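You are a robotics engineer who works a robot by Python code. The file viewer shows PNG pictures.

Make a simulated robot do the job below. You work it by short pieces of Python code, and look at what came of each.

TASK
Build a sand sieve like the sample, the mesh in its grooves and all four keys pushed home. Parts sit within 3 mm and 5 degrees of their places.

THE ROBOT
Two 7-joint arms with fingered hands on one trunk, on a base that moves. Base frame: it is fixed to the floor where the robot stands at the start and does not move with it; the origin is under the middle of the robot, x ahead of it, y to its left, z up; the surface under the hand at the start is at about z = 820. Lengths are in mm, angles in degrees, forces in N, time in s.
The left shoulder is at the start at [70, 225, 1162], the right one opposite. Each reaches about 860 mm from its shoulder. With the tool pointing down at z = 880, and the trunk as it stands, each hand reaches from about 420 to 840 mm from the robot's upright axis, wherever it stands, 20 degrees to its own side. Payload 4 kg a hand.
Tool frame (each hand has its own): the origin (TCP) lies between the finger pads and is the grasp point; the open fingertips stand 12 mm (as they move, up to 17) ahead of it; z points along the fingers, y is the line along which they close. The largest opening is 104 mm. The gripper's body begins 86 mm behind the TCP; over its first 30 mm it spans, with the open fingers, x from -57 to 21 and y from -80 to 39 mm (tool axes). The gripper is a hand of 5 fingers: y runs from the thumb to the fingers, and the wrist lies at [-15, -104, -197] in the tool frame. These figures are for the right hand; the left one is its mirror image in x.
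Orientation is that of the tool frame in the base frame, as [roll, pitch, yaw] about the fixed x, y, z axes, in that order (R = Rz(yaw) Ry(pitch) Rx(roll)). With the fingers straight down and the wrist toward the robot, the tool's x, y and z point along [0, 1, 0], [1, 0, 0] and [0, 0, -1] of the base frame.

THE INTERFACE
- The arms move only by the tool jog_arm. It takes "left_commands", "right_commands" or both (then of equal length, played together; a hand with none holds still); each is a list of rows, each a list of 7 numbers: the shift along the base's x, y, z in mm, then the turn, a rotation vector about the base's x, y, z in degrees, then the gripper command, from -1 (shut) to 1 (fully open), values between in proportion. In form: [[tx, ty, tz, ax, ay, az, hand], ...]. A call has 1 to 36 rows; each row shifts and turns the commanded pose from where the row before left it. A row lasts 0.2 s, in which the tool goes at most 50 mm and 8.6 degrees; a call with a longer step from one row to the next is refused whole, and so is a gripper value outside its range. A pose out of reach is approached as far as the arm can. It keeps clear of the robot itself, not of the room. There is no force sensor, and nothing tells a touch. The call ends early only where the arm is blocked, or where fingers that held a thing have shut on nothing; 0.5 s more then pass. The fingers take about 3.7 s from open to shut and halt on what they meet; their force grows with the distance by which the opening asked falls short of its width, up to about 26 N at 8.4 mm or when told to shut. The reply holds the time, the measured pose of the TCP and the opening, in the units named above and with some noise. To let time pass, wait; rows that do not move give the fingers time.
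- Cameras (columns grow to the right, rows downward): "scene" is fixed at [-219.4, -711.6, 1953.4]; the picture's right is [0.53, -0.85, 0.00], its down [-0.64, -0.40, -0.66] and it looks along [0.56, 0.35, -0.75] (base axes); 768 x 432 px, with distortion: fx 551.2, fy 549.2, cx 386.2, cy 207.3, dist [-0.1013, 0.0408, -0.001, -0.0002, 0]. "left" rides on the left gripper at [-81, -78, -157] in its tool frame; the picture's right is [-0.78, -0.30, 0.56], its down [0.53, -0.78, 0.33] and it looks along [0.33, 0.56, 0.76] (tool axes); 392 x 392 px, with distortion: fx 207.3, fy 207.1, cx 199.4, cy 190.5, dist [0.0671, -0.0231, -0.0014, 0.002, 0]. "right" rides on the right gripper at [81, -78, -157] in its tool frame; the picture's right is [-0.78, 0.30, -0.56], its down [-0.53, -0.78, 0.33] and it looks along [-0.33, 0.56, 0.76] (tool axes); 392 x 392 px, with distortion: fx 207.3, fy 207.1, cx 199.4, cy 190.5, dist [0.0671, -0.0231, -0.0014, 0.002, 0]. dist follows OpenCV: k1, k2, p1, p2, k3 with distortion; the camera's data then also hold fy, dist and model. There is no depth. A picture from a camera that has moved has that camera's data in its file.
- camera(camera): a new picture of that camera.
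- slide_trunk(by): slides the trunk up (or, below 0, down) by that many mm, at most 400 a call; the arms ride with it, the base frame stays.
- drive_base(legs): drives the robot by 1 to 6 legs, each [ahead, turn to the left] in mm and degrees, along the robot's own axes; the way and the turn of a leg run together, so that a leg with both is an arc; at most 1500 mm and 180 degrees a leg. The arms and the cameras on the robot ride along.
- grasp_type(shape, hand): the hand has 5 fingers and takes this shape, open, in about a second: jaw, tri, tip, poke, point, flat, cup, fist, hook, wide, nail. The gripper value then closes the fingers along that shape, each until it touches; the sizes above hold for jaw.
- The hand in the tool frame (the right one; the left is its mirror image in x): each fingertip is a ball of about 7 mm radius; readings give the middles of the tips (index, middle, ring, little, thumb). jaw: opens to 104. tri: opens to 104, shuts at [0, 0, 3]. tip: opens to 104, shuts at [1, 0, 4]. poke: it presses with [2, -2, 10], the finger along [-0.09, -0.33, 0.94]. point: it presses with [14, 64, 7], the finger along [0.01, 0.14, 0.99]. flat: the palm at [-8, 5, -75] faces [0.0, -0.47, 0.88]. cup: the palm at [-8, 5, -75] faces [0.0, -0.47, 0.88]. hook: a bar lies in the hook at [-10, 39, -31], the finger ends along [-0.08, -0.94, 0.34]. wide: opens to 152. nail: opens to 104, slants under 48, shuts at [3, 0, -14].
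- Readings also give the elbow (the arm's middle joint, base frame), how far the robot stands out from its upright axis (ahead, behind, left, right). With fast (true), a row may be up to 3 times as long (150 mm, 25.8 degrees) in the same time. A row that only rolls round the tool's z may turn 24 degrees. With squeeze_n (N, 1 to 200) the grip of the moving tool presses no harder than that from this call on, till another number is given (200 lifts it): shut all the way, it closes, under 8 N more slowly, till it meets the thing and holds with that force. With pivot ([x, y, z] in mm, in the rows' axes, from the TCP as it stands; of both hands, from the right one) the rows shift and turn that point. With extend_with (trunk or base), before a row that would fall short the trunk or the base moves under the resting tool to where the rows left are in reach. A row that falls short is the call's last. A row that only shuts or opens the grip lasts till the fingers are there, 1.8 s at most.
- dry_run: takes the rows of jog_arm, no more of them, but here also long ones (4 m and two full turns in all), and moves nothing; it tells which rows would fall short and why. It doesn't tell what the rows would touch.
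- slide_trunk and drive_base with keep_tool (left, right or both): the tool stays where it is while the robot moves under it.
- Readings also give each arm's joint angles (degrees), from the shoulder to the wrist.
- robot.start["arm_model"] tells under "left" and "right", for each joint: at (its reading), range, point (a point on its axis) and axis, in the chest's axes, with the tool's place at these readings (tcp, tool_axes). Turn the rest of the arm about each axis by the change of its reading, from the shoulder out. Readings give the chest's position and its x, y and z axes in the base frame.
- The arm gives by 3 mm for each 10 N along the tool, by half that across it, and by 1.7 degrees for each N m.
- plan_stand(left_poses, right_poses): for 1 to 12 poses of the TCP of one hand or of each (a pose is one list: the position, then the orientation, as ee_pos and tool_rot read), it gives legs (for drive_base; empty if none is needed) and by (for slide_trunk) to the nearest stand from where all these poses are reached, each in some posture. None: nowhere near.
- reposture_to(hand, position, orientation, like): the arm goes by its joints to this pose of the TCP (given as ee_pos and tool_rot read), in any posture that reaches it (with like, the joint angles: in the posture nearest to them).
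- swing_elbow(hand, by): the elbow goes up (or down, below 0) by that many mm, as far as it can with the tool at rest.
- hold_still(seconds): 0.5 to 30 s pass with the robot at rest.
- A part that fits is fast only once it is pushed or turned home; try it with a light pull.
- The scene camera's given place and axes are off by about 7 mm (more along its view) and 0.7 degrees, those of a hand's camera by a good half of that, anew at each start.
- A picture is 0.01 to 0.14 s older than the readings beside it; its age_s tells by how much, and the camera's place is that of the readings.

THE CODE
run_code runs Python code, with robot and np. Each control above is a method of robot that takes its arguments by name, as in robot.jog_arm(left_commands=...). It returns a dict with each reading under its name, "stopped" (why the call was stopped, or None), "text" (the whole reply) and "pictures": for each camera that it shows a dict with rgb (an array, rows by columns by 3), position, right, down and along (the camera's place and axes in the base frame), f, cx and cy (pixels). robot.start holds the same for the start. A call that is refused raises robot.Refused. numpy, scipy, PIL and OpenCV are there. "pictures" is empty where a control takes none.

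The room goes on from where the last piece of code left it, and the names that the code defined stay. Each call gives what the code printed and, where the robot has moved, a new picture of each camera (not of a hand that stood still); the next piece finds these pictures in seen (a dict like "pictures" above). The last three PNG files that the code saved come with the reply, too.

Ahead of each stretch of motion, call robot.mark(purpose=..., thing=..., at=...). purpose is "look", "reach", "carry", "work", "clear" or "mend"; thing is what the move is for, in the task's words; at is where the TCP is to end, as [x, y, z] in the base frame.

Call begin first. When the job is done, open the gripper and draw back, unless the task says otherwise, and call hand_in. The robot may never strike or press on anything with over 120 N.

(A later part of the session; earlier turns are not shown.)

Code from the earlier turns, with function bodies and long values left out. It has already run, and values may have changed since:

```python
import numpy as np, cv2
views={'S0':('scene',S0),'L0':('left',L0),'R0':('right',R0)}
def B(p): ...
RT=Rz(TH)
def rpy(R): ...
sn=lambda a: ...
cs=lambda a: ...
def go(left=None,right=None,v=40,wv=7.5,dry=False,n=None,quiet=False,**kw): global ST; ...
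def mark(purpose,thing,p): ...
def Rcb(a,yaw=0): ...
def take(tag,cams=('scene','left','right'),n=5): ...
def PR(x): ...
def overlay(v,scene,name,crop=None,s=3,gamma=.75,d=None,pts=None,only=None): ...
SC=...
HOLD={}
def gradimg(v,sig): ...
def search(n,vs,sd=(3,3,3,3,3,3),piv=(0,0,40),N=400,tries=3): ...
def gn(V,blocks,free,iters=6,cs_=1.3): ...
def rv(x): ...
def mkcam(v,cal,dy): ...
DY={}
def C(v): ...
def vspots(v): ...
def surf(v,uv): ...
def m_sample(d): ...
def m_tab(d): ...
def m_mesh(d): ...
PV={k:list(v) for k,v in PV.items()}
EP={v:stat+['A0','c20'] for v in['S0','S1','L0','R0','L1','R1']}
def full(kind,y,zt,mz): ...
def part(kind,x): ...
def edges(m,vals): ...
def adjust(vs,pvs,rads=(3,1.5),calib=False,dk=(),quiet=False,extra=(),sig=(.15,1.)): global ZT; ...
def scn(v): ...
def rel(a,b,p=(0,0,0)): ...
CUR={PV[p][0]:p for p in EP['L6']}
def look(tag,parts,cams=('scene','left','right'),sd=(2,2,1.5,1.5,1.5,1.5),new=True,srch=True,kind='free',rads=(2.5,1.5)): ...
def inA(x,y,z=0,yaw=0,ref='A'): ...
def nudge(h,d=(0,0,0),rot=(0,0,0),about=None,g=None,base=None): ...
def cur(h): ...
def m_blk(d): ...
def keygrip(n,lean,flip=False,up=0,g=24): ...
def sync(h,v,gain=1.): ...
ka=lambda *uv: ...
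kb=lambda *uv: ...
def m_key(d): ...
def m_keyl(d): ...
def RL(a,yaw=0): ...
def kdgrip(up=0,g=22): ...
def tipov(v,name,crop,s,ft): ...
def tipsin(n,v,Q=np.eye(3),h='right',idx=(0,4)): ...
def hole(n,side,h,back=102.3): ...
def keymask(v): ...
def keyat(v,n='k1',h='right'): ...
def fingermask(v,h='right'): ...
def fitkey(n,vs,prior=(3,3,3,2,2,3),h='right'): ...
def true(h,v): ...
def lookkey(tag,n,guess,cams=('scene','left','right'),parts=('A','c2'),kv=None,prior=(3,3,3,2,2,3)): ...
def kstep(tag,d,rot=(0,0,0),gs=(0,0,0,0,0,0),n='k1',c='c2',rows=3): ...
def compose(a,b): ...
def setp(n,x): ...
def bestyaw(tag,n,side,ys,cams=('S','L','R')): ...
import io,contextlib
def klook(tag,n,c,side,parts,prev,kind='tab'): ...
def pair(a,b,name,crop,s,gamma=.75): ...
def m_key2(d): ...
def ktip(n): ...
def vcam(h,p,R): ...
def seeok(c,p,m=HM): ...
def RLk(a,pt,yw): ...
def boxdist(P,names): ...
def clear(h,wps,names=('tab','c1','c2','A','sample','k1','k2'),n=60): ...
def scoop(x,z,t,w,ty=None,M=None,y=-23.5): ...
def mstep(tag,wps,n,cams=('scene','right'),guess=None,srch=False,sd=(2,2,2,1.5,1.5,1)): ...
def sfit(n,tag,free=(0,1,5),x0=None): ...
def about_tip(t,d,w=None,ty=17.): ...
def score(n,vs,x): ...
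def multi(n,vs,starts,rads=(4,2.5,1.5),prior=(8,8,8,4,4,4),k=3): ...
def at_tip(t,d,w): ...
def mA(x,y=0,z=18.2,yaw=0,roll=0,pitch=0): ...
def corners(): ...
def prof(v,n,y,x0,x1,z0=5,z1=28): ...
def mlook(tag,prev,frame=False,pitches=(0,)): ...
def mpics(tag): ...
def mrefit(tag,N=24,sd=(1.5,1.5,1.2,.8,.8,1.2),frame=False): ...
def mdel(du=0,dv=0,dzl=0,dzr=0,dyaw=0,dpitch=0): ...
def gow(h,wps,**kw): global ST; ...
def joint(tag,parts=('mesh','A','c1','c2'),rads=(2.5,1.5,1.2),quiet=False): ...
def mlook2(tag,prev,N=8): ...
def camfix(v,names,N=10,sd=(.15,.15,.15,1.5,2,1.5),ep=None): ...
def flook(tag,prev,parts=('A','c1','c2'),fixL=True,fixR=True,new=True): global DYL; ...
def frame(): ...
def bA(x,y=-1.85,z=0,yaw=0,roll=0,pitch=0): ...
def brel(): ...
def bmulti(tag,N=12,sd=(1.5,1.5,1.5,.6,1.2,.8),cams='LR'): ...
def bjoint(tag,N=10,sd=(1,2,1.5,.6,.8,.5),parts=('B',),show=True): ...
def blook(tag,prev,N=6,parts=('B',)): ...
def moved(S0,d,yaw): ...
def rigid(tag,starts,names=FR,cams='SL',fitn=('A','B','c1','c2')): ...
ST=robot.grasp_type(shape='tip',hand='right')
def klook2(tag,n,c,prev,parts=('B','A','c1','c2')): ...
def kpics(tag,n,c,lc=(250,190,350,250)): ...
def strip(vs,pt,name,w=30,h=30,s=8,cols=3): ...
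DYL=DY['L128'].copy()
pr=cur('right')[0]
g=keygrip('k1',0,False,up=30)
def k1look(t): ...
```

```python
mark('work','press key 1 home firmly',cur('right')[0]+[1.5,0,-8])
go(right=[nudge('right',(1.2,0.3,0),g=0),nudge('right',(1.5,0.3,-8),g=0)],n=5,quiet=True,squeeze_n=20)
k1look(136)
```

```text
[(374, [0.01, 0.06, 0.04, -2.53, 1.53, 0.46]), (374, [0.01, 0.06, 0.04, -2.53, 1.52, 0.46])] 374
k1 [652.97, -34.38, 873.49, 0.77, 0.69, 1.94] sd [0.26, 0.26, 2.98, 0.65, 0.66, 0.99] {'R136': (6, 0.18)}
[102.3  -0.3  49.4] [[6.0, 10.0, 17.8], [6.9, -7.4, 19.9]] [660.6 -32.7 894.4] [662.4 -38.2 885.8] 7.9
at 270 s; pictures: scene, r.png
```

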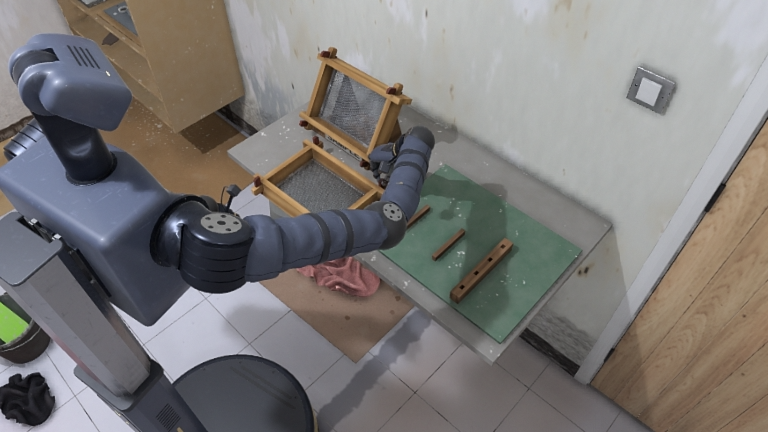

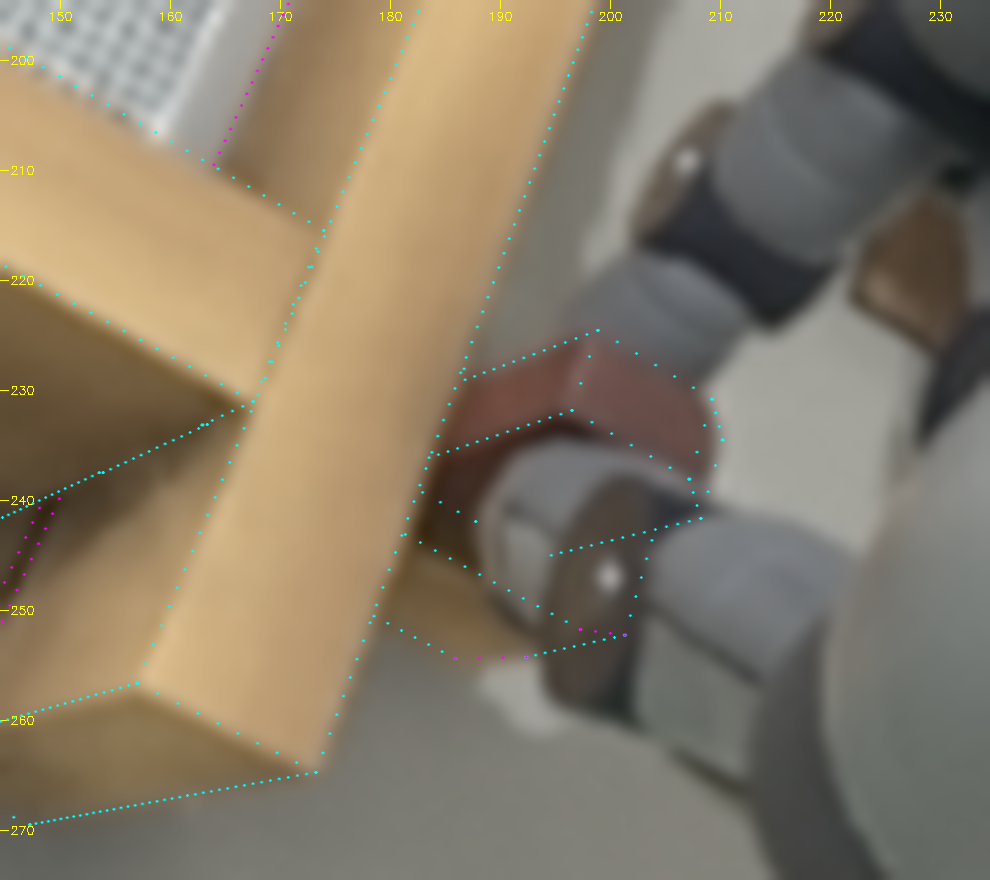

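```python
mark('work','light pull on key 1',cur('right')[0]+[0,0,11])
go(right=[nudge('right',(0,0,11.5),g=0)],n=3,quiet=True,squeeze_n=8)
k1look(137)
strip(['R135','R136','R137'],B([655,-34,890]),'b.png',w=28,h=28,s=9,cols=3)
strip(['L135','L136','L137'],B([448,-40,874]),'c.png',w=36,h=28,s=7,cols=3)
```

```text
[(358, [0.11, 0.02, -0.01, -1.77, 1.13, -0.25]), (357, [0.11, 0.02, -0.01, -1.77, 1.14, -0.25])] 287
k1 [653.13, -34.57, 871.19, 0.98, 0.82, 1.86] sd [0.35, 0.35, 3.06, 0.71, 0.71, 1.0] {'R137': (2, 0.66)}
[102.4  -0.5  47.1] [[5.7, 8.2, 24.5], [6.8, -9.1, 25.7]] [661.2 -34.3 898. ] [662.4 -38.2 897.3] 7.8
at 271 s; pictures: scene, right, r.png, b.png, c.png
```

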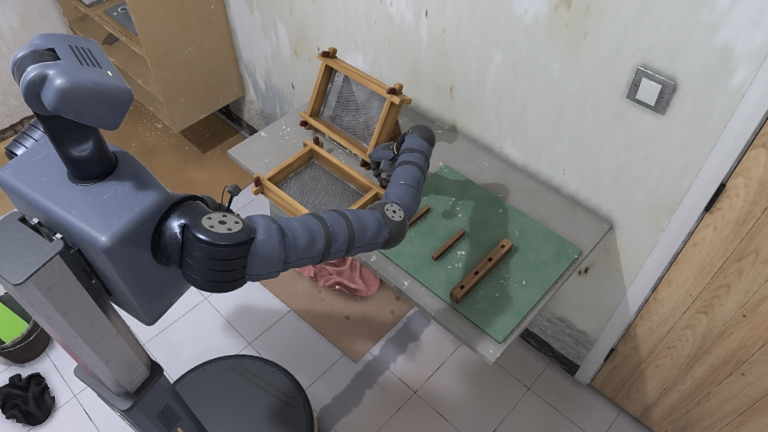

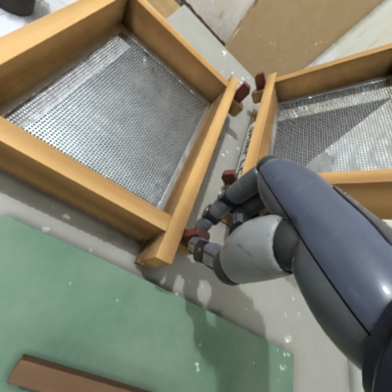

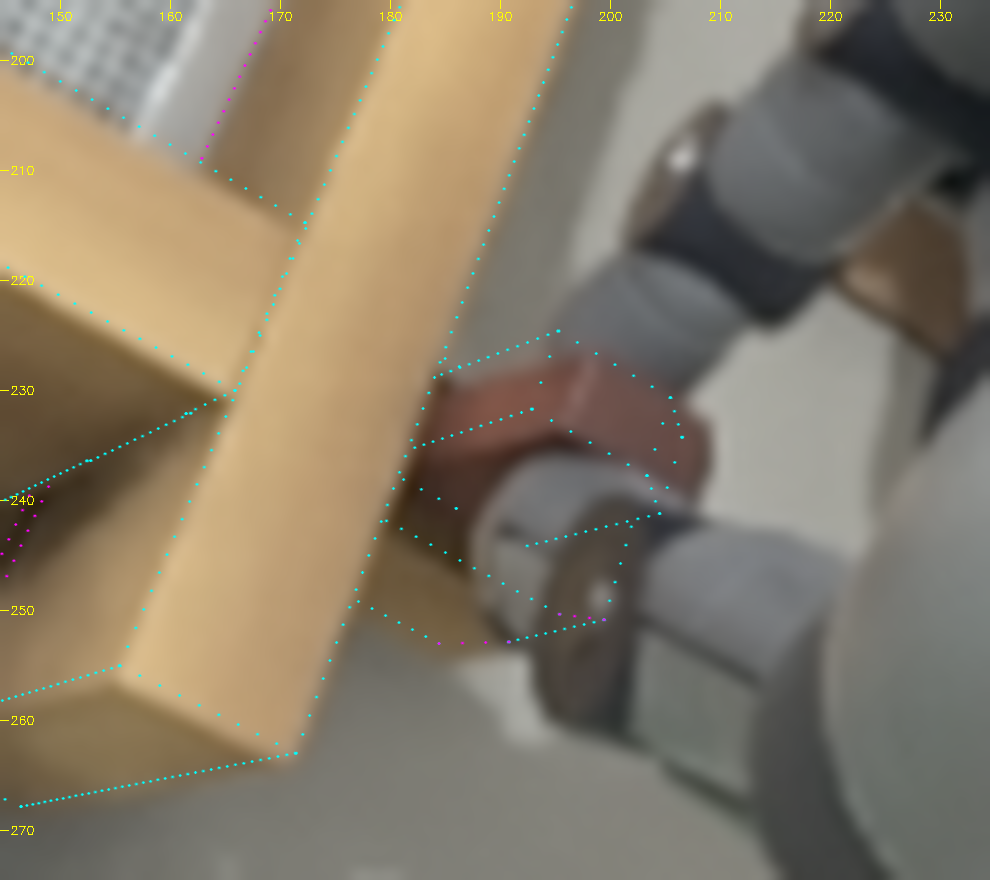

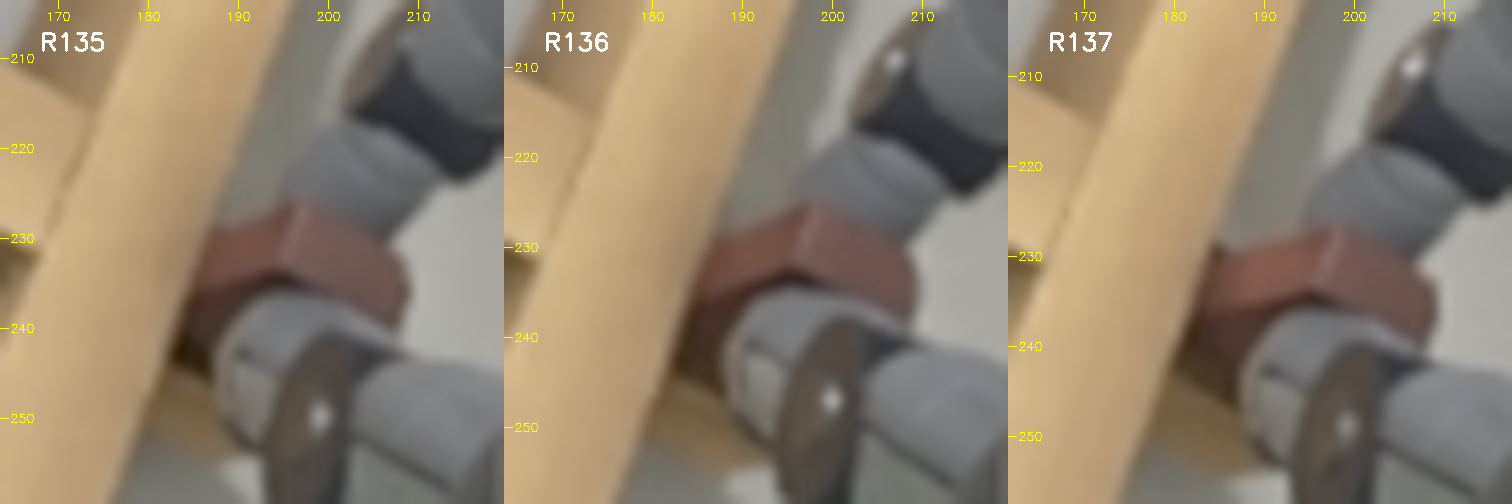

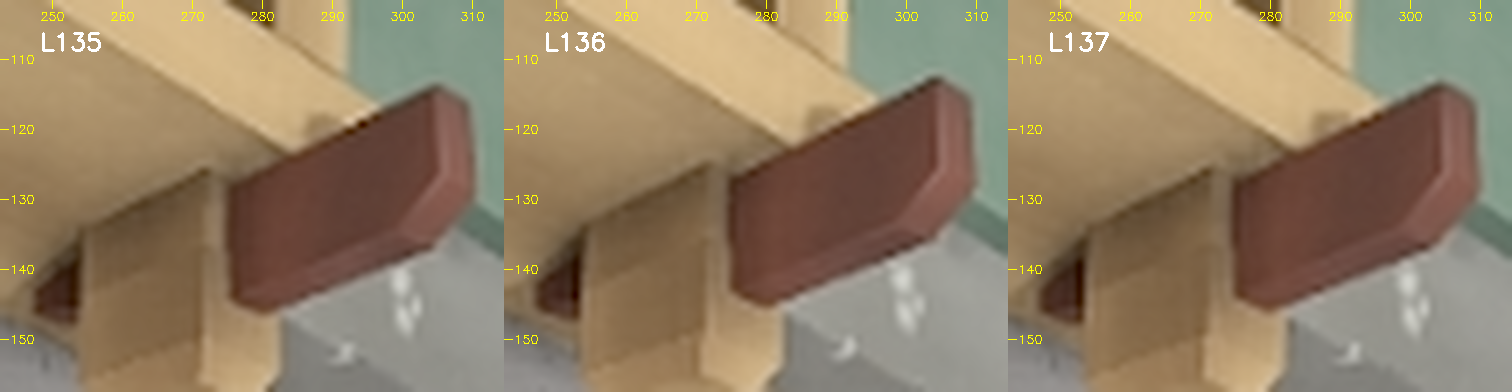

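```python
mark('work','press key 1 home',cur('right')[0]+[0,0.7,-6])
go(right=[nudge('right',(0,0.7,-6),g=0)],n=2,quiet=True)
pr=cur('right')[0]
mark('clear','key 1',[600,-110,1010])
go(right=[(None,None,24)],n=1,quiet=True)
go(right=[(pr+[0,0,40],None,30)],v=14,quiet=True)
take(138); DY['L138']=DYL.copy(); DY['R138']=DY['R134'].copy(); SC['k1']=hole('c2',1,0,102)
for n in ('B','A','c1','c2','mesh'):
    p=n+'_138'; PV[p]=[n,'tab' if n not in('B','mesh') else 'free',SC[n].copy()]; CUR[n]=p
for n in ('k1','k2','k3','k4'): CUR.pop(n,None)
for v in ('R138','L138','S138'): EP[v]=list(CUR.values())
adjust(['L138','R138','S138'],[CUR[n] for n in ('B','A','c1','c2')],(3,2,1.5,1.2)); SC.update(scn('S138'))
for n,c,s in (('k1','c2',1),('k2','c1',-1),('k3','c1',1),('k4','c2',-1)): SC[n]=hole(c,s,0,102)
overlay('R138',SC,'r.png',crop=(0,0,280,290),s=5,only=['k1','k2','k3','k4','A','B','c1','c2','mesh']); overlay('S138',SC,'s.png',crop=(240,40,420,260),s=6,only=['k1','k2','k3','k4'])
```

```text
L138 [0.18, -0.03, -0.08, -0.3, -4.69, 1.27]; R138 [-0.17, 0.06, 0.12, -2.07, 1.13, 1.54]; 
B_138 [455.08, 88.78, 824.6, -0.18, 0.4, 181.57] sd [0.19, 0.35, 0.16, 0.07, 0.17, 0.05] [('L138', 72, 0.1), ('R138', 63, 0.16), ('S138', 58, 0.15)]
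A_138 [640.88, 92.14, 824.11, 0.0, 0.0, 1.57] sd [0.12, 0.2, 0.06] [('R138', 95, 0.12), ('S138', 71, 0.17)]
c1_138 [543.69, 219.05, 824.11, 0.0, 0.0, 181.0] sd [0.43, 0.2, 0.16] [('R138', 95, 0.24), ('S138', 44, 0.19)]
c2_138 [551.41, -37.89, 824.11, 0.0, 0.0, 1.15] sd [0.23, 0.14, 0.06] [('L138', 96, 0.16), ('R138', 117, 0.26), ('S138', 13, 0.16)]
at 275 s; pictures: scene, right, r.png, s.png
```

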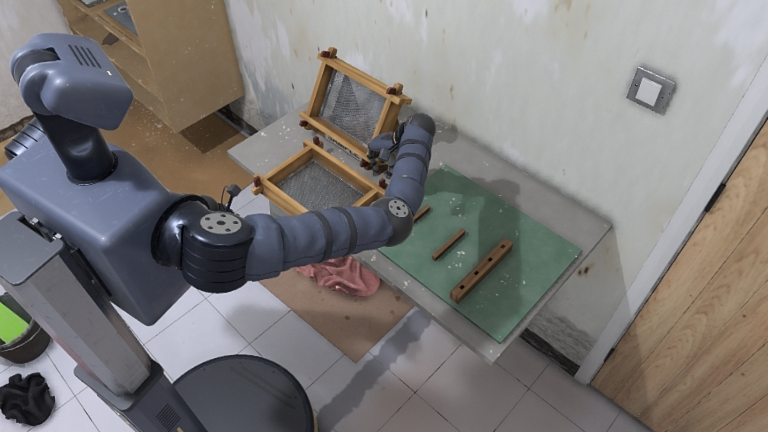

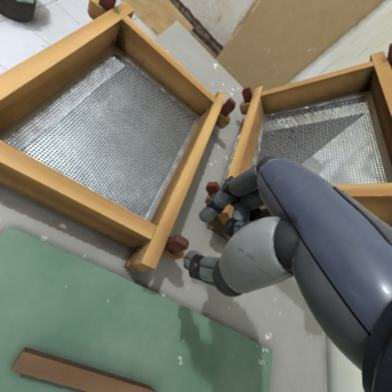

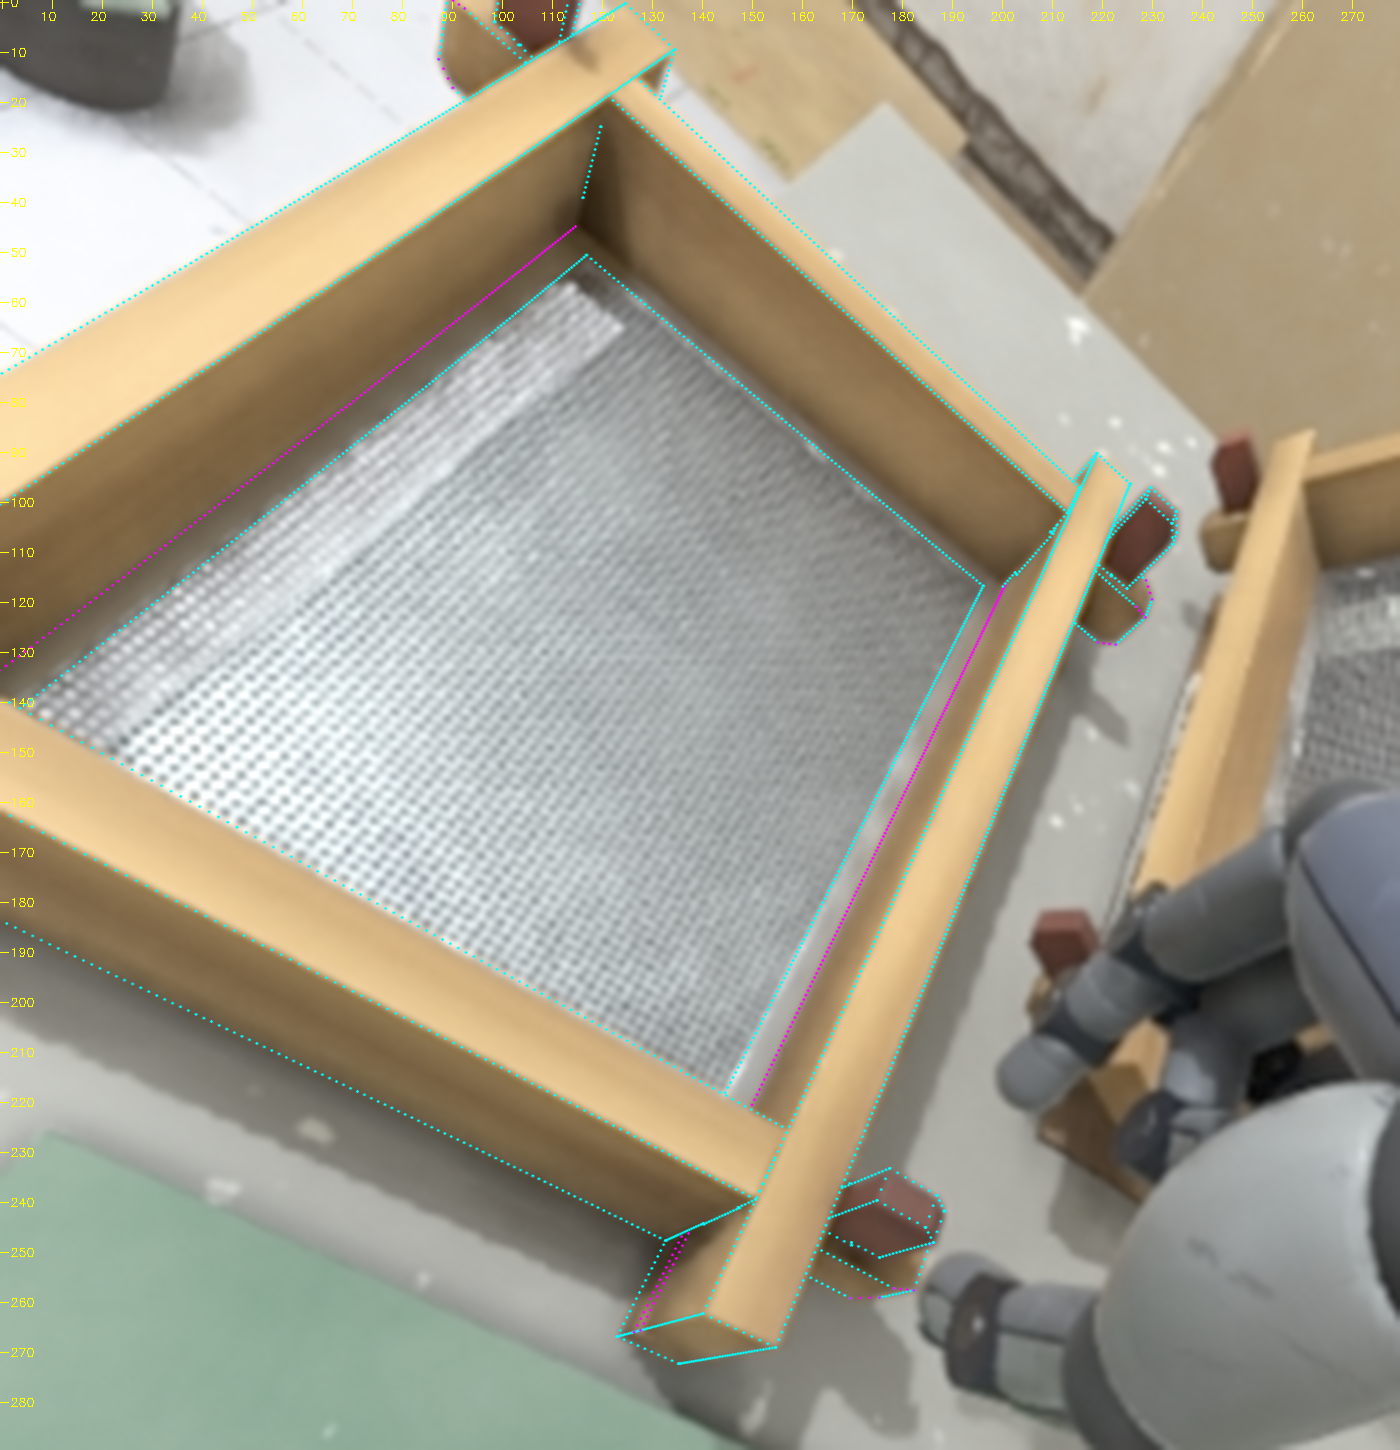

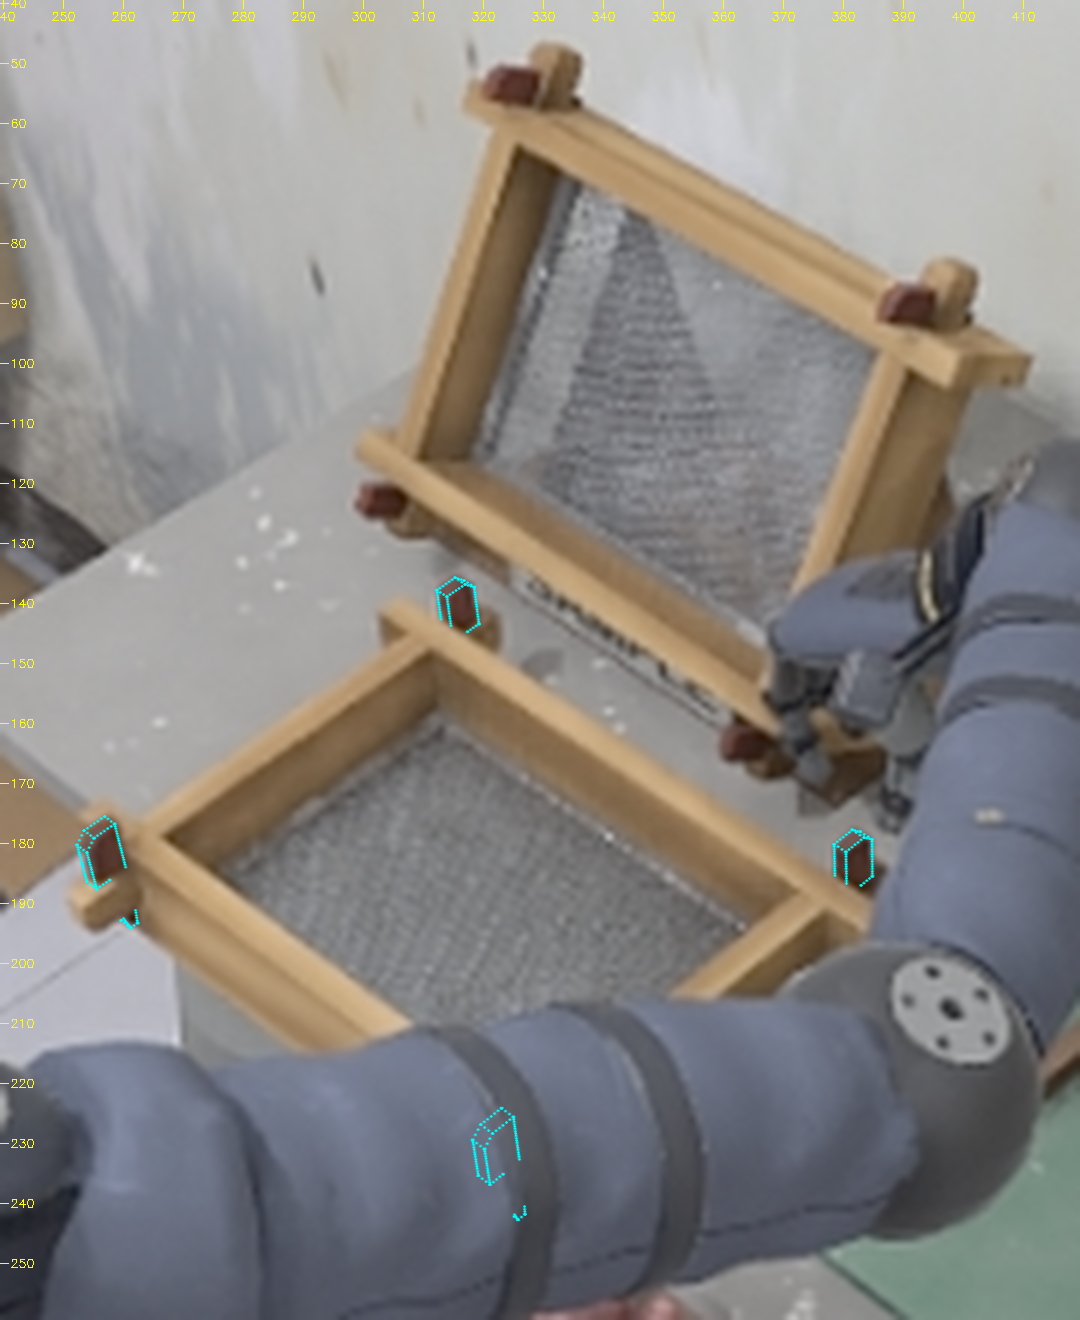

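```python
def sq(tag,rads=(2,1.5,1.2),quiet=False,cams='LRS'):
    vs=[c+str(tag) for c in cams]
    def piv(a,c,s,e):
        # e=+1: far end (A), -1: near end (B)
        ya=a[2] if len(a)==3 else a[5]-180
        q=np.array(c[:2])-e*s*92.8*np.array([cs(c[2]),sn(c[2])])-a[:2]; q=np.array([q@[cs(ya),sn(ya)],q@[-sn(ya),cs(ya)]]); return (q-[0,s*128.2])/.4
    ex=[]
    for a,e in (('A',1),('B',-1)):
        for c,s in (('c1',1),('c2',-1)):
            ex.append((['p'+CUR[a],'p'+CUR[c]],(lambda x,y,s=s,e=e:piv(x,y,s,e)),False))
    adjust(vs,[CUR[n] for n in ('B','A','c1','c2','mesh')],rads,extra=ex,quiet=quiet); SC.update(scn('S%d'%tag))
    for n,c,s in (('k1','c2',1),('k2','c1',-1),('k3','c1',1),('k4','c2',-1)): SC[n]=hole(c,s,0,102)
    print('rack deg',round((SC['c1'][5]-180+SC['c2'][5])/2-(SC['A'][5]+SC['B'][5]-180)/2,2))
    for a in ('A','B','c1','c2','mesh'): print(a,{b:rel(a,b)[0].round(1).tolist() for b in ('A','B','c1','c2','mesh') if b!=a})
sq(138)
```

```text
L138 [0.17, -0.02, -0.11, -0.79, -2.9, 1.68]; R138 [-0.15, 0.01, -0.03, -2.51, 1.78, 1.38]; 
B_138 [454.99, 89.84, 824.5, -0.08, 0.27, 181.49] sd [0.19, 0.3, 0.18, 0.07, 0.17, 0.05] [('L138', 72, 0.1), ('R138', 63, 0.17), ('S138', 59, 0.18)]
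A_138 [640.76, 92.84, 824.11, 0.0, 0.0, 1.43] sd [0.13, 0.19, 0.06] [('R138', 96, 0.11), ('S138', 75, 0.13)]
c1_138 [544.55, 219.62, 824.11, 0.0, 0.0, 180.96] sd [0.26, 0.21, 0.12] [('R138', 98, 0.27), ('S138', 45, 0.15)]
c2_138 [551.13, -36.95, 824.11, 0.0, 0.0, 0.97] sd [0.23, 0.16, 0.06] [('L138', 94, 0.15), ('R138', 111, 0.25), ('S138', 13, 0.08)]
mesh_138 [547.4, 92.53, 842.17, 0.46, -0.68, 1.06] sd [0.17, 0.45, 0.16, 0.18, 0.2, 0.08] [('L138', 28, 0.14), ('R138', 109, 0.14), ('S138', 39, 0.61)]
rack deg -0.49
A {'B': [-185.8, 1.6, 0.4], 'c1': [-93.0, 129.1, 0.0], 'c2': [-92.8, -127.5, 0.0], 'mesh': [-93.3, 2.0, 18.1]}
B {'A': [-185.8, 1.8, -1.2], 'c1': [-92.9, -127.4, -1.0], 'c2': [-92.8, 129.2, -0.6], 'mesh': [-92.5, -0.3, 17.2]}
c1 {'A': [-94.1, 128.4, 0.0], 'B': [91.7, 128.3, 0.4], 'c2': [-2.3, 256.6, 0.0], 'mesh': [-0.7, 127.1, 18.1]}
c2 {'A': [91.8, 128.3, 0.0], 'B': [-94.0, 128.4, 0.4], 'c1': [-2.2, 256.6, 0.0], 'mesh': [-1.5, 129.5, 18.1]}
mesh {'A': [93.1, -1.6, -19.1], 'B': [-92.6, -1.1, -16.6], 'c1': [-0.7, 127.0, -19.1], 'c2': [1.1, -129.7, -17.0]}
at 275 s; pictures: none, as the robot has not moved
```

```python
print(tipsin('k1','R138').round(1).tolist(), true('right','R138')[0],cur('right')[0],ST['right_width'])
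def sqlook(t):
    take(t)
    for c in 'LR': DY[c+str(t)]=DY[c+str(t-1)].copy()
    for n in ('B','A','c1','c2','mesh'):
        p=n+'_%d'%t; PV[p]=[n,'tab' if n not in('B','mesh') else 'free',SC[n].copy()]; CUR[n]=p
    for c in 'RLS': EP[c+str(t)]=list(CUR.values())
    with contextlib.redirect_stdout(io.StringIO()): camfix('R%d'%t,['A','c2','c1','B','sample','mat'],N=4)
    sq(t)
    print(tipsin('k1','R%d'%t).round(1).tolist(), true('right','R%d'%t)[0],cur('right')[0],ST['right_width'])
ti=tipsin('k1','R138').mean(0)
d=np.array([11.5-ti[0],0.3-ti[1],15.5-ti[2]]); print(d)
mark('mend','square up the sieve frame',cur('right')[0]+d+[0,4,0])
go(right=[nudge('right',(d[0],d[1],-8),g=24),nudge('right',d,g=20)],v=11,quiet=True)
sqlook(139); overlay('R139',SC,'r.png',crop=(145,195,235,275),s=11,only=['k1','A','c2'])
```

```text
[[7.9, 24.3, 55.1], [8.2, -20.0, 55.7]] [661.  -32.5 932.6] [662.4 -37.5 931.3] 28.0
[  3.4  -1.9 -39.9]
L139 [0.17, -0.04, -0.13, -0.31, -3.1, 1.37]; R139 [-0.06, 0.04, -0.04, -1.74, 2.28, 1.24]; 
B_139 [455.22, 89.89, 824.43, -0.12, 0.28, 181.46] sd [0.19, 0.31, 0.21, 0.1, 0.17, 0.07] [('L139', 76, 0.11), ('R139', 21, 0.07), ('S139', 56, 0.13)]
A_139 [640.75, 92.79, 824.11, 0.0, 0.0, 1.39] sd [0.12, 0.16, 0.06] [('R139', 110, 0.1), ('S139', 74, 0.11)]
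c1_139 [544.7, 219.58, 824.11, 0.0, 0.0, 180.96] sd [0.29, 0.22, 0.15] [('R139', 74, 0.23), ('S139', 44, 0.15)]
c2_139 [551.19, -36.95, 824.11, 0.0, 0.0, 0.93] sd [0.24, 0.15, 0.07] [('L139', 97, 0.12), ('R139', 98, 0.17), ('S139', 14, 0.1)]
mesh_139 [546.98, 94.86, 842.75, -0.74, -0.32, 1.27] sd [0.17, 0.49, 0.16, 0.18, 0.18, 0.09] [('L139', 29, 0.17), ('R139', 105, 0.22), ('S139', 40, 0.45)]
rack deg -0.48
A {'B': [-185.5, 1.6, 0.3], 'c1': [-92.9, 129.1, 0.0], 'c2': [-92.7, -127.5, 0.0], 'mesh': [-93.7, 4.3, 18.6]}
B {'A': [-185.5, 1.8, -1.2], 'c1': [-92.8, -127.4, -1.0], 'c2': [-92.7, 129.2, -0.5], 'mesh': [-92.0, -2.7, 17.9]}
c1 {'A': [-93.9, 128.4, 0.0], 'B': [91.6, 128.2, 0.3], 'c2': [-2.2, 256.6, 0.0], 'mesh': [-0.2, 124.7, 18.6]}
c2 {'A': [91.7, 128.3, 0.0], 'B': [-93.9, 128.4, 0.3], 'c1': [-2.3, 256.6, 0.0], 'mesh': [-2.1, 131.9, 18.6]}
mesh {'A': [93.6, -3.9, -19.2], 'B': [-92.0, -2.7, -17.8], 'c1': [0.4, 125.0, -17.0], 'c2': [1.2, -131.6, -20.4]}
[[8.8, 18.2, 13.3], [10.5, -17.9, 14.5]] [663.9 -34.6 891.7] [665.8 -39.4 891.4] 20.9
at 276 s; pictures: scene, right, r.png
```

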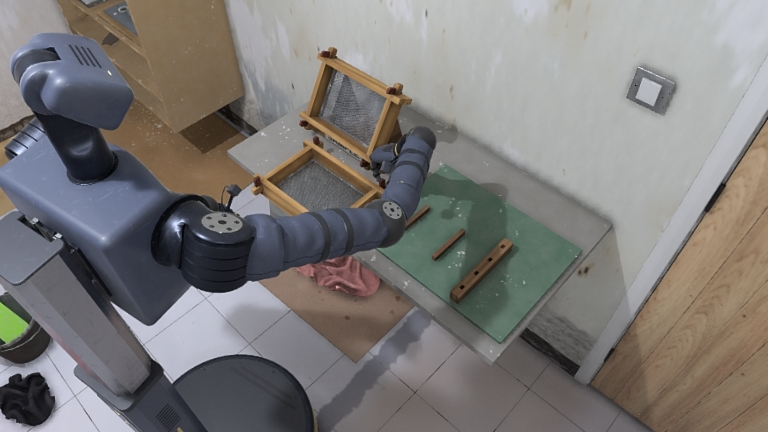

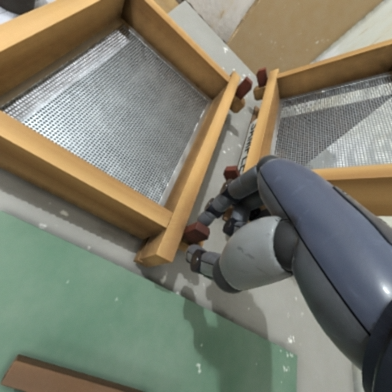

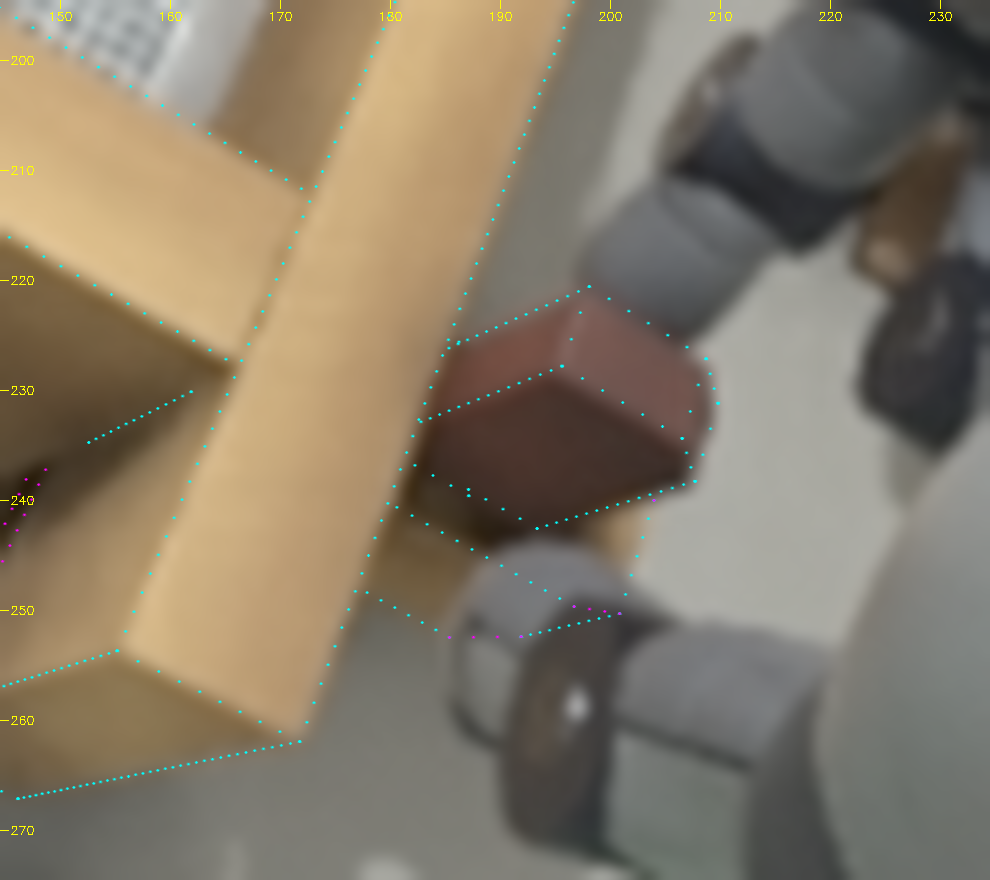

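```python
SC['mesh']=PV['mesh_109'][2].copy()
go(right=[nudge('right',(0,10,0),g=20)],n=3,quiet=True)
sqlook(140); overlay('R140',SC,'r.png',crop=(145,195,235,275),s=11,only=['k1','A','c2'])
```

```text
L140 [0.18, -0.04, -0.13, -0.51, -2.39, 1.62]; R140 [-0.08, 0.1, 0.07, -2.61, 2.12, 1.55]; 
B_140 [455.1, 90.11, 824.63, -0.17, 0.25, 181.5] sd [0.2, 0.31, 0.21, 0.11, 0.17, 0.08] [('L140', 76, 0.08), ('R140', 19, 0.15), ('S140', 56, 0.13)]
A_140 [640.77, 92.86, 824.11, 0.0, 0.0, 1.44] sd [0.12, 0.15, 0.05] [('R140', 104, 0.08), ('S140', 71, 0.12)]
c1_140 [544.57, 219.69, 824.11, 0.0, 0.0, 180.94] sd [0.29, 0.22, 0.14] [('R140', 77, 0.23), ('S140', 44, 0.14)]
c2_140 [551.29, -36.83, 824.11, 0.0, 0.0, 0.9] sd [0.25, 0.14, 0.07] [('L140', 96, 0.14), ('R140', 93, 0.19), ('S140', 8, 0.11)]
mesh_140 [547.44, 93.25, 841.96, 0.07, -0.57, 1.06] sd [0.16, 0.48, 0.15, 0.17, 0.18, 0.09] [('L140', 29, 0.14), ('R140', 97, 0.13), ('S140', 36, 0.55)]
rack deg -0.55
A {'B': [-185.7, 1.9, 0.5], 'c1': [-93.0, 129.2, 0.0], 'c2': [-92.7, -127.4, 0.0], 'mesh': [-93.3, 2.7, 17.9]}
B {'A': [-185.7, 2.1, -1.3], 'c1': [-92.8, -127.2, -1.3], 'c2': [-92.8, 129.4, -0.6], 'mesh': [-92.5, -0.8, 16.9]}
c1 {'A': [-94.1, 128.4, 0.0], 'B': [91.6, 128.1, 0.5], 'c2': [-2.5, 256.6, 0.0], 'mesh': [-0.8, 126.5, 17.9]}
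c2 {'A': [91.5, 128.3, 0.0], 'B': [-94.2, 128.4, 0.5], 'c1': [-2.7, 256.6, 0.0], 'mesh': [-1.8, 130.1, 17.9]}
mesh {'A': [93.1, -2.1, -18.8], 'B': [-92.5, -1.5, -16.4], 'c1': [-0.7, 126.5, -18.0], 'c2': [1.3, -130.2, -17.7]}
[[9.9, 28.0, 14.3], [11.6, -8.1, 15.6]] [664.9 -24.7 892.7] [665.8 -29.4 891.4] 20.1
at 277 s; pictures: scene, right, r.png
```

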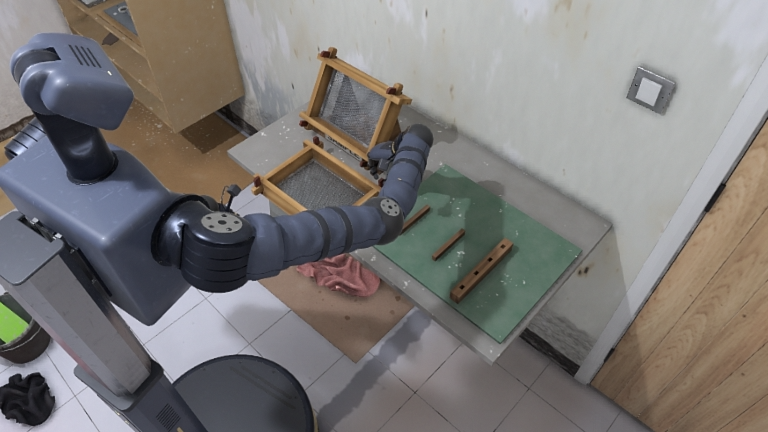

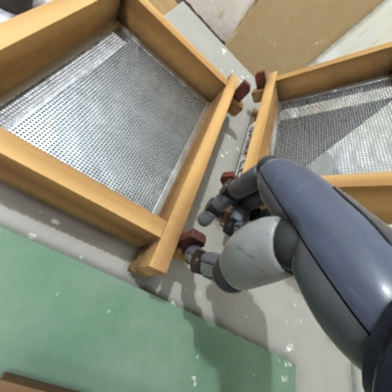

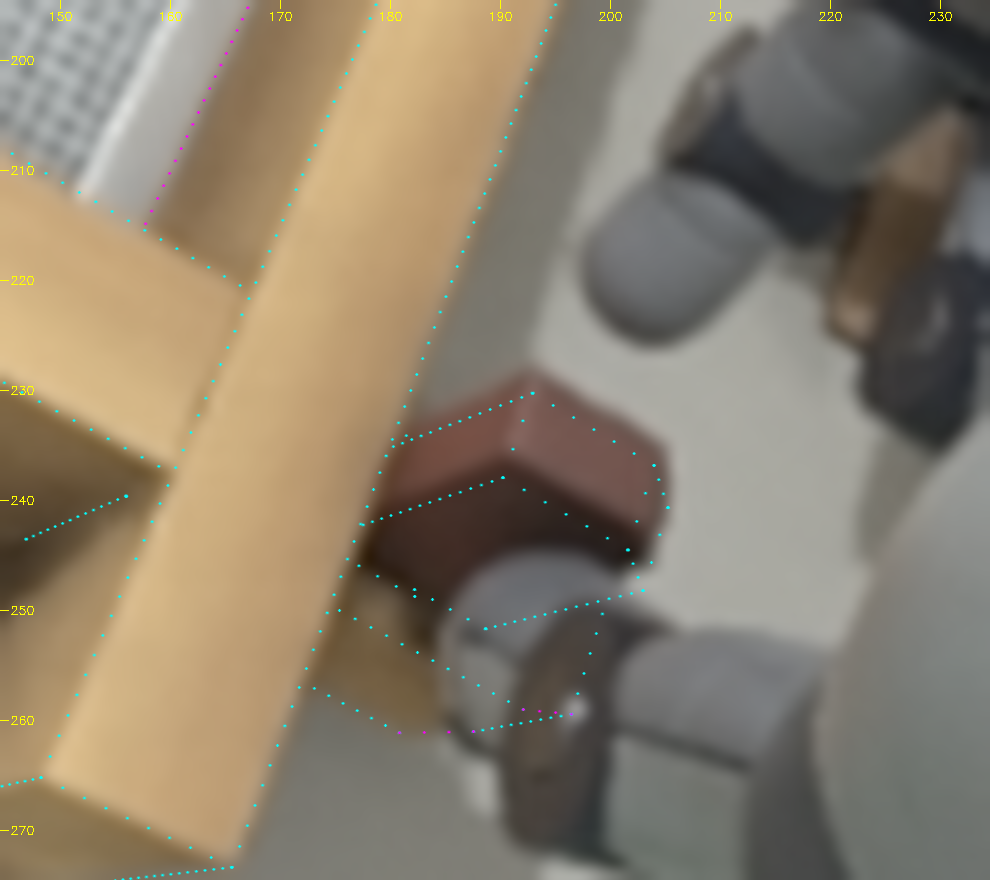

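```python
SC['mesh']=PV['mesh_109'][2].copy()
go(right=[nudge('right',(0,1.7,0),g=20)],n=1,quiet=True)
sqlook(141); overlay('R141',SC,'r.png',crop=(145,195,235,275),s=11,only=['k1','A','c2'])
```

```text
L141 [0.19, -0.05, -0.14, -0.47, -2.5, 1.63]; R141 [-0.09, 0.14, -0.06, -1.94, 0.9, 0.61]; 
B_141 [455.1, 90.07, 824.68, -0.22, 0.26, 181.52] sd [0.19, 0.31, 0.21, 0.11, 0.17, 0.08] [('L141', 76, 0.08), ('R141', 19, 0.16), ('S141', 57, 0.12)]
A_141 [640.78, 92.89, 824.11, 0.0, 0.0, 1.46] sd [0.11, 0.15, 0.05] [('R141', 104, 0.1), ('S141', 70, 0.13)]
c1_141 [544.57, 219.64, 824.11, 0.0, 0.0, 180.95] sd [0.29, 0.21, 0.14] [('R141', 79, 0.25), ('S141', 45, 0.16)]
c2_141 [551.26, -36.55, 824.11, 0.0, 0.0, 1.1] sd [0.25, 0.14, 0.07] [('L141', 94, 0.12), ('R141', 95, 0.19), ('S141', 9, 0.07)]
mesh_141 [547.47, 93.29, 842.09, -0.04, -0.64, 1.09] sd [0.16, 0.54, 0.16, 0.21, 0.19, 0.09] [('L141', 28, 0.12), ('R141', 92, 0.1), ('S141', 40, 0.59)]
rack deg -0.47
A {'B': [-185.7, 1.9, 0.6], 'c1': [-93.0, 129.2, 0.0], 'c2': [-92.8, -127.1, 0.0], 'mesh': [-93.3, 2.8, 18.0]}
B {'A': [-185.7, 2.1, -1.4], 'c1': [-92.9, -127.1, -1.5], 'c2': [-92.8, 129.1, -0.5], 'mesh': [-92.5, -0.8, 17.0]}
c1 {'A': [-94.1, 128.3, 0.0], 'B': [91.6, 128.1, 0.6], 'c2': [-2.4, 256.3, 0.0], 'mesh': [-0.8, 126.4, 18.0]}
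c2 {'A': [92.0, 127.7, 0.0], 'B': [-93.7, 128.4, 0.6], 'c1': [-1.8, 256.3, 0.0], 'mesh': [-1.3, 129.9, 18.0]}
mesh {'A': [93.1, -2.2, -19.0], 'B': [-92.6, -1.4, -16.4], 'c1': [-0.7, 126.4, -17.9], 'c2': [1.1, -129.9, -18.1]}
[[9.1, 28.9, 14.3], [11.2, -7.5, 16.3]] [664.  -23.1 892.8] [665.8 -27.7 891.4] 20.1
at 278 s; pictures: scene, r.png
```

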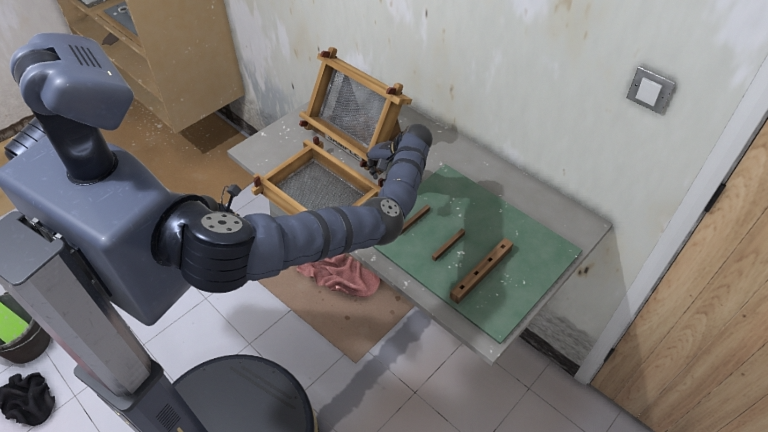

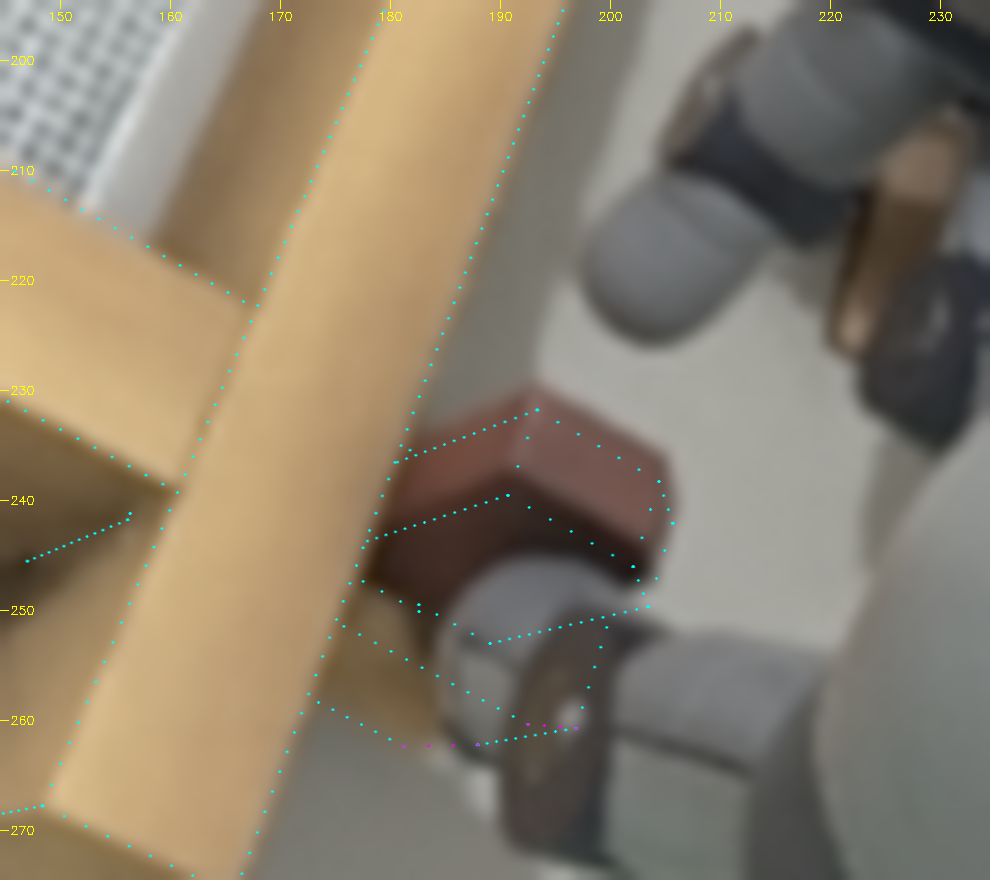

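```python
SC['mesh']=PV['mesh_109'][2].copy()
go(right=[nudge('right',(0,2,0),g=20)],n=1,quiet=True)
sqlook(142); overlay('R142',SC,'r.png',crop=(145,195,235,275),s=11,only=['k1','A','c2'])
```

```text
L142 [0.2, -0.05, -0.14, -0.7, -2.21, 1.88]; R142 [0.03, 0.0, 0.01, -1.29, 1.43, 1.33]; 
B_142 [455.13, 90.22, 824.78, -0.2, 0.2, 181.56] sd [0.2, 0.31, 0.21, 0.11, 0.18, 0.08] [('L142', 72, 0.09), ('R142', 20, 0.15), ('S142', 54, 0.1)]
A_142 [640.75, 94.07, 824.11, 0.0, 0.0, 1.44] sd [0.12, 0.15, 0.06] [('R142', 103, 0.1), ('S142', 70, 0.12)]
c1_142 [544.5, 220.06, 824.11, 0.0, 0.0, 181.17] sd [0.31, 0.22, 0.14] [('R142', 76, 0.23), ('S142', 44, 0.12)]
c2_142 [551.36, -35.85, 824.11, 0.0, 0.0, 1.38] sd [0.26, 0.14, 0.07] [('L142', 93, 0.09), ('R142', 95, 0.21), ('S142', 8, 0.13)]
mesh_142 [547.59, 93.23, 842.02, 0.21, -0.46, 1.14] sd [0.16, 0.49, 0.15, 0.18, 0.18, 0.09] [('L142', 28, 0.12), ('R142', 97, 0.16), ('S142', 38, 0.62)]
rack deg -0.22
A {'B': [-185.6, 0.8, 0.7], 'c1': [-93.0, 128.4, 0.0], 'c2': [-92.6, -127.6, 0.0], 'mesh': [-93.1, 1.5, 17.9]}
B {'A': [-185.6, 1.2, -1.3], 'c1': [-92.9, -127.4, -1.5], 'c2': [-92.8, 128.6, -0.5], 'mesh': [-92.6, -0.6, 16.9]}
c1 {'A': [-93.6, 127.9, 0.0], 'B': [92.0, 128.0, 0.7], 'c2': [-1.6, 256.0, 0.0], 'mesh': [-0.5, 126.9, 17.9]}
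c2 {'A': [92.5, 127.7, 0.0], 'B': [-93.2, 128.4, 0.7], 'c1': [-0.7, 256.0, 0.0], 'mesh': [-0.7, 129.1, 17.9]}
mesh {'A': [93.0, -1.1, -18.7], 'B': [-92.6, -1.2, -16.5], 'c1': [-0.7, 126.8, -18.4], 'c2': [1.1, -129.2, -17.5]}
[[9.1, 29.6, 14.2], [11.0, -6.8, 16.1]] [663.9 -21.1 892.6] [665.8 -25.7 891.4] 19.5
at 278 s; pictures: scene, r.png
```

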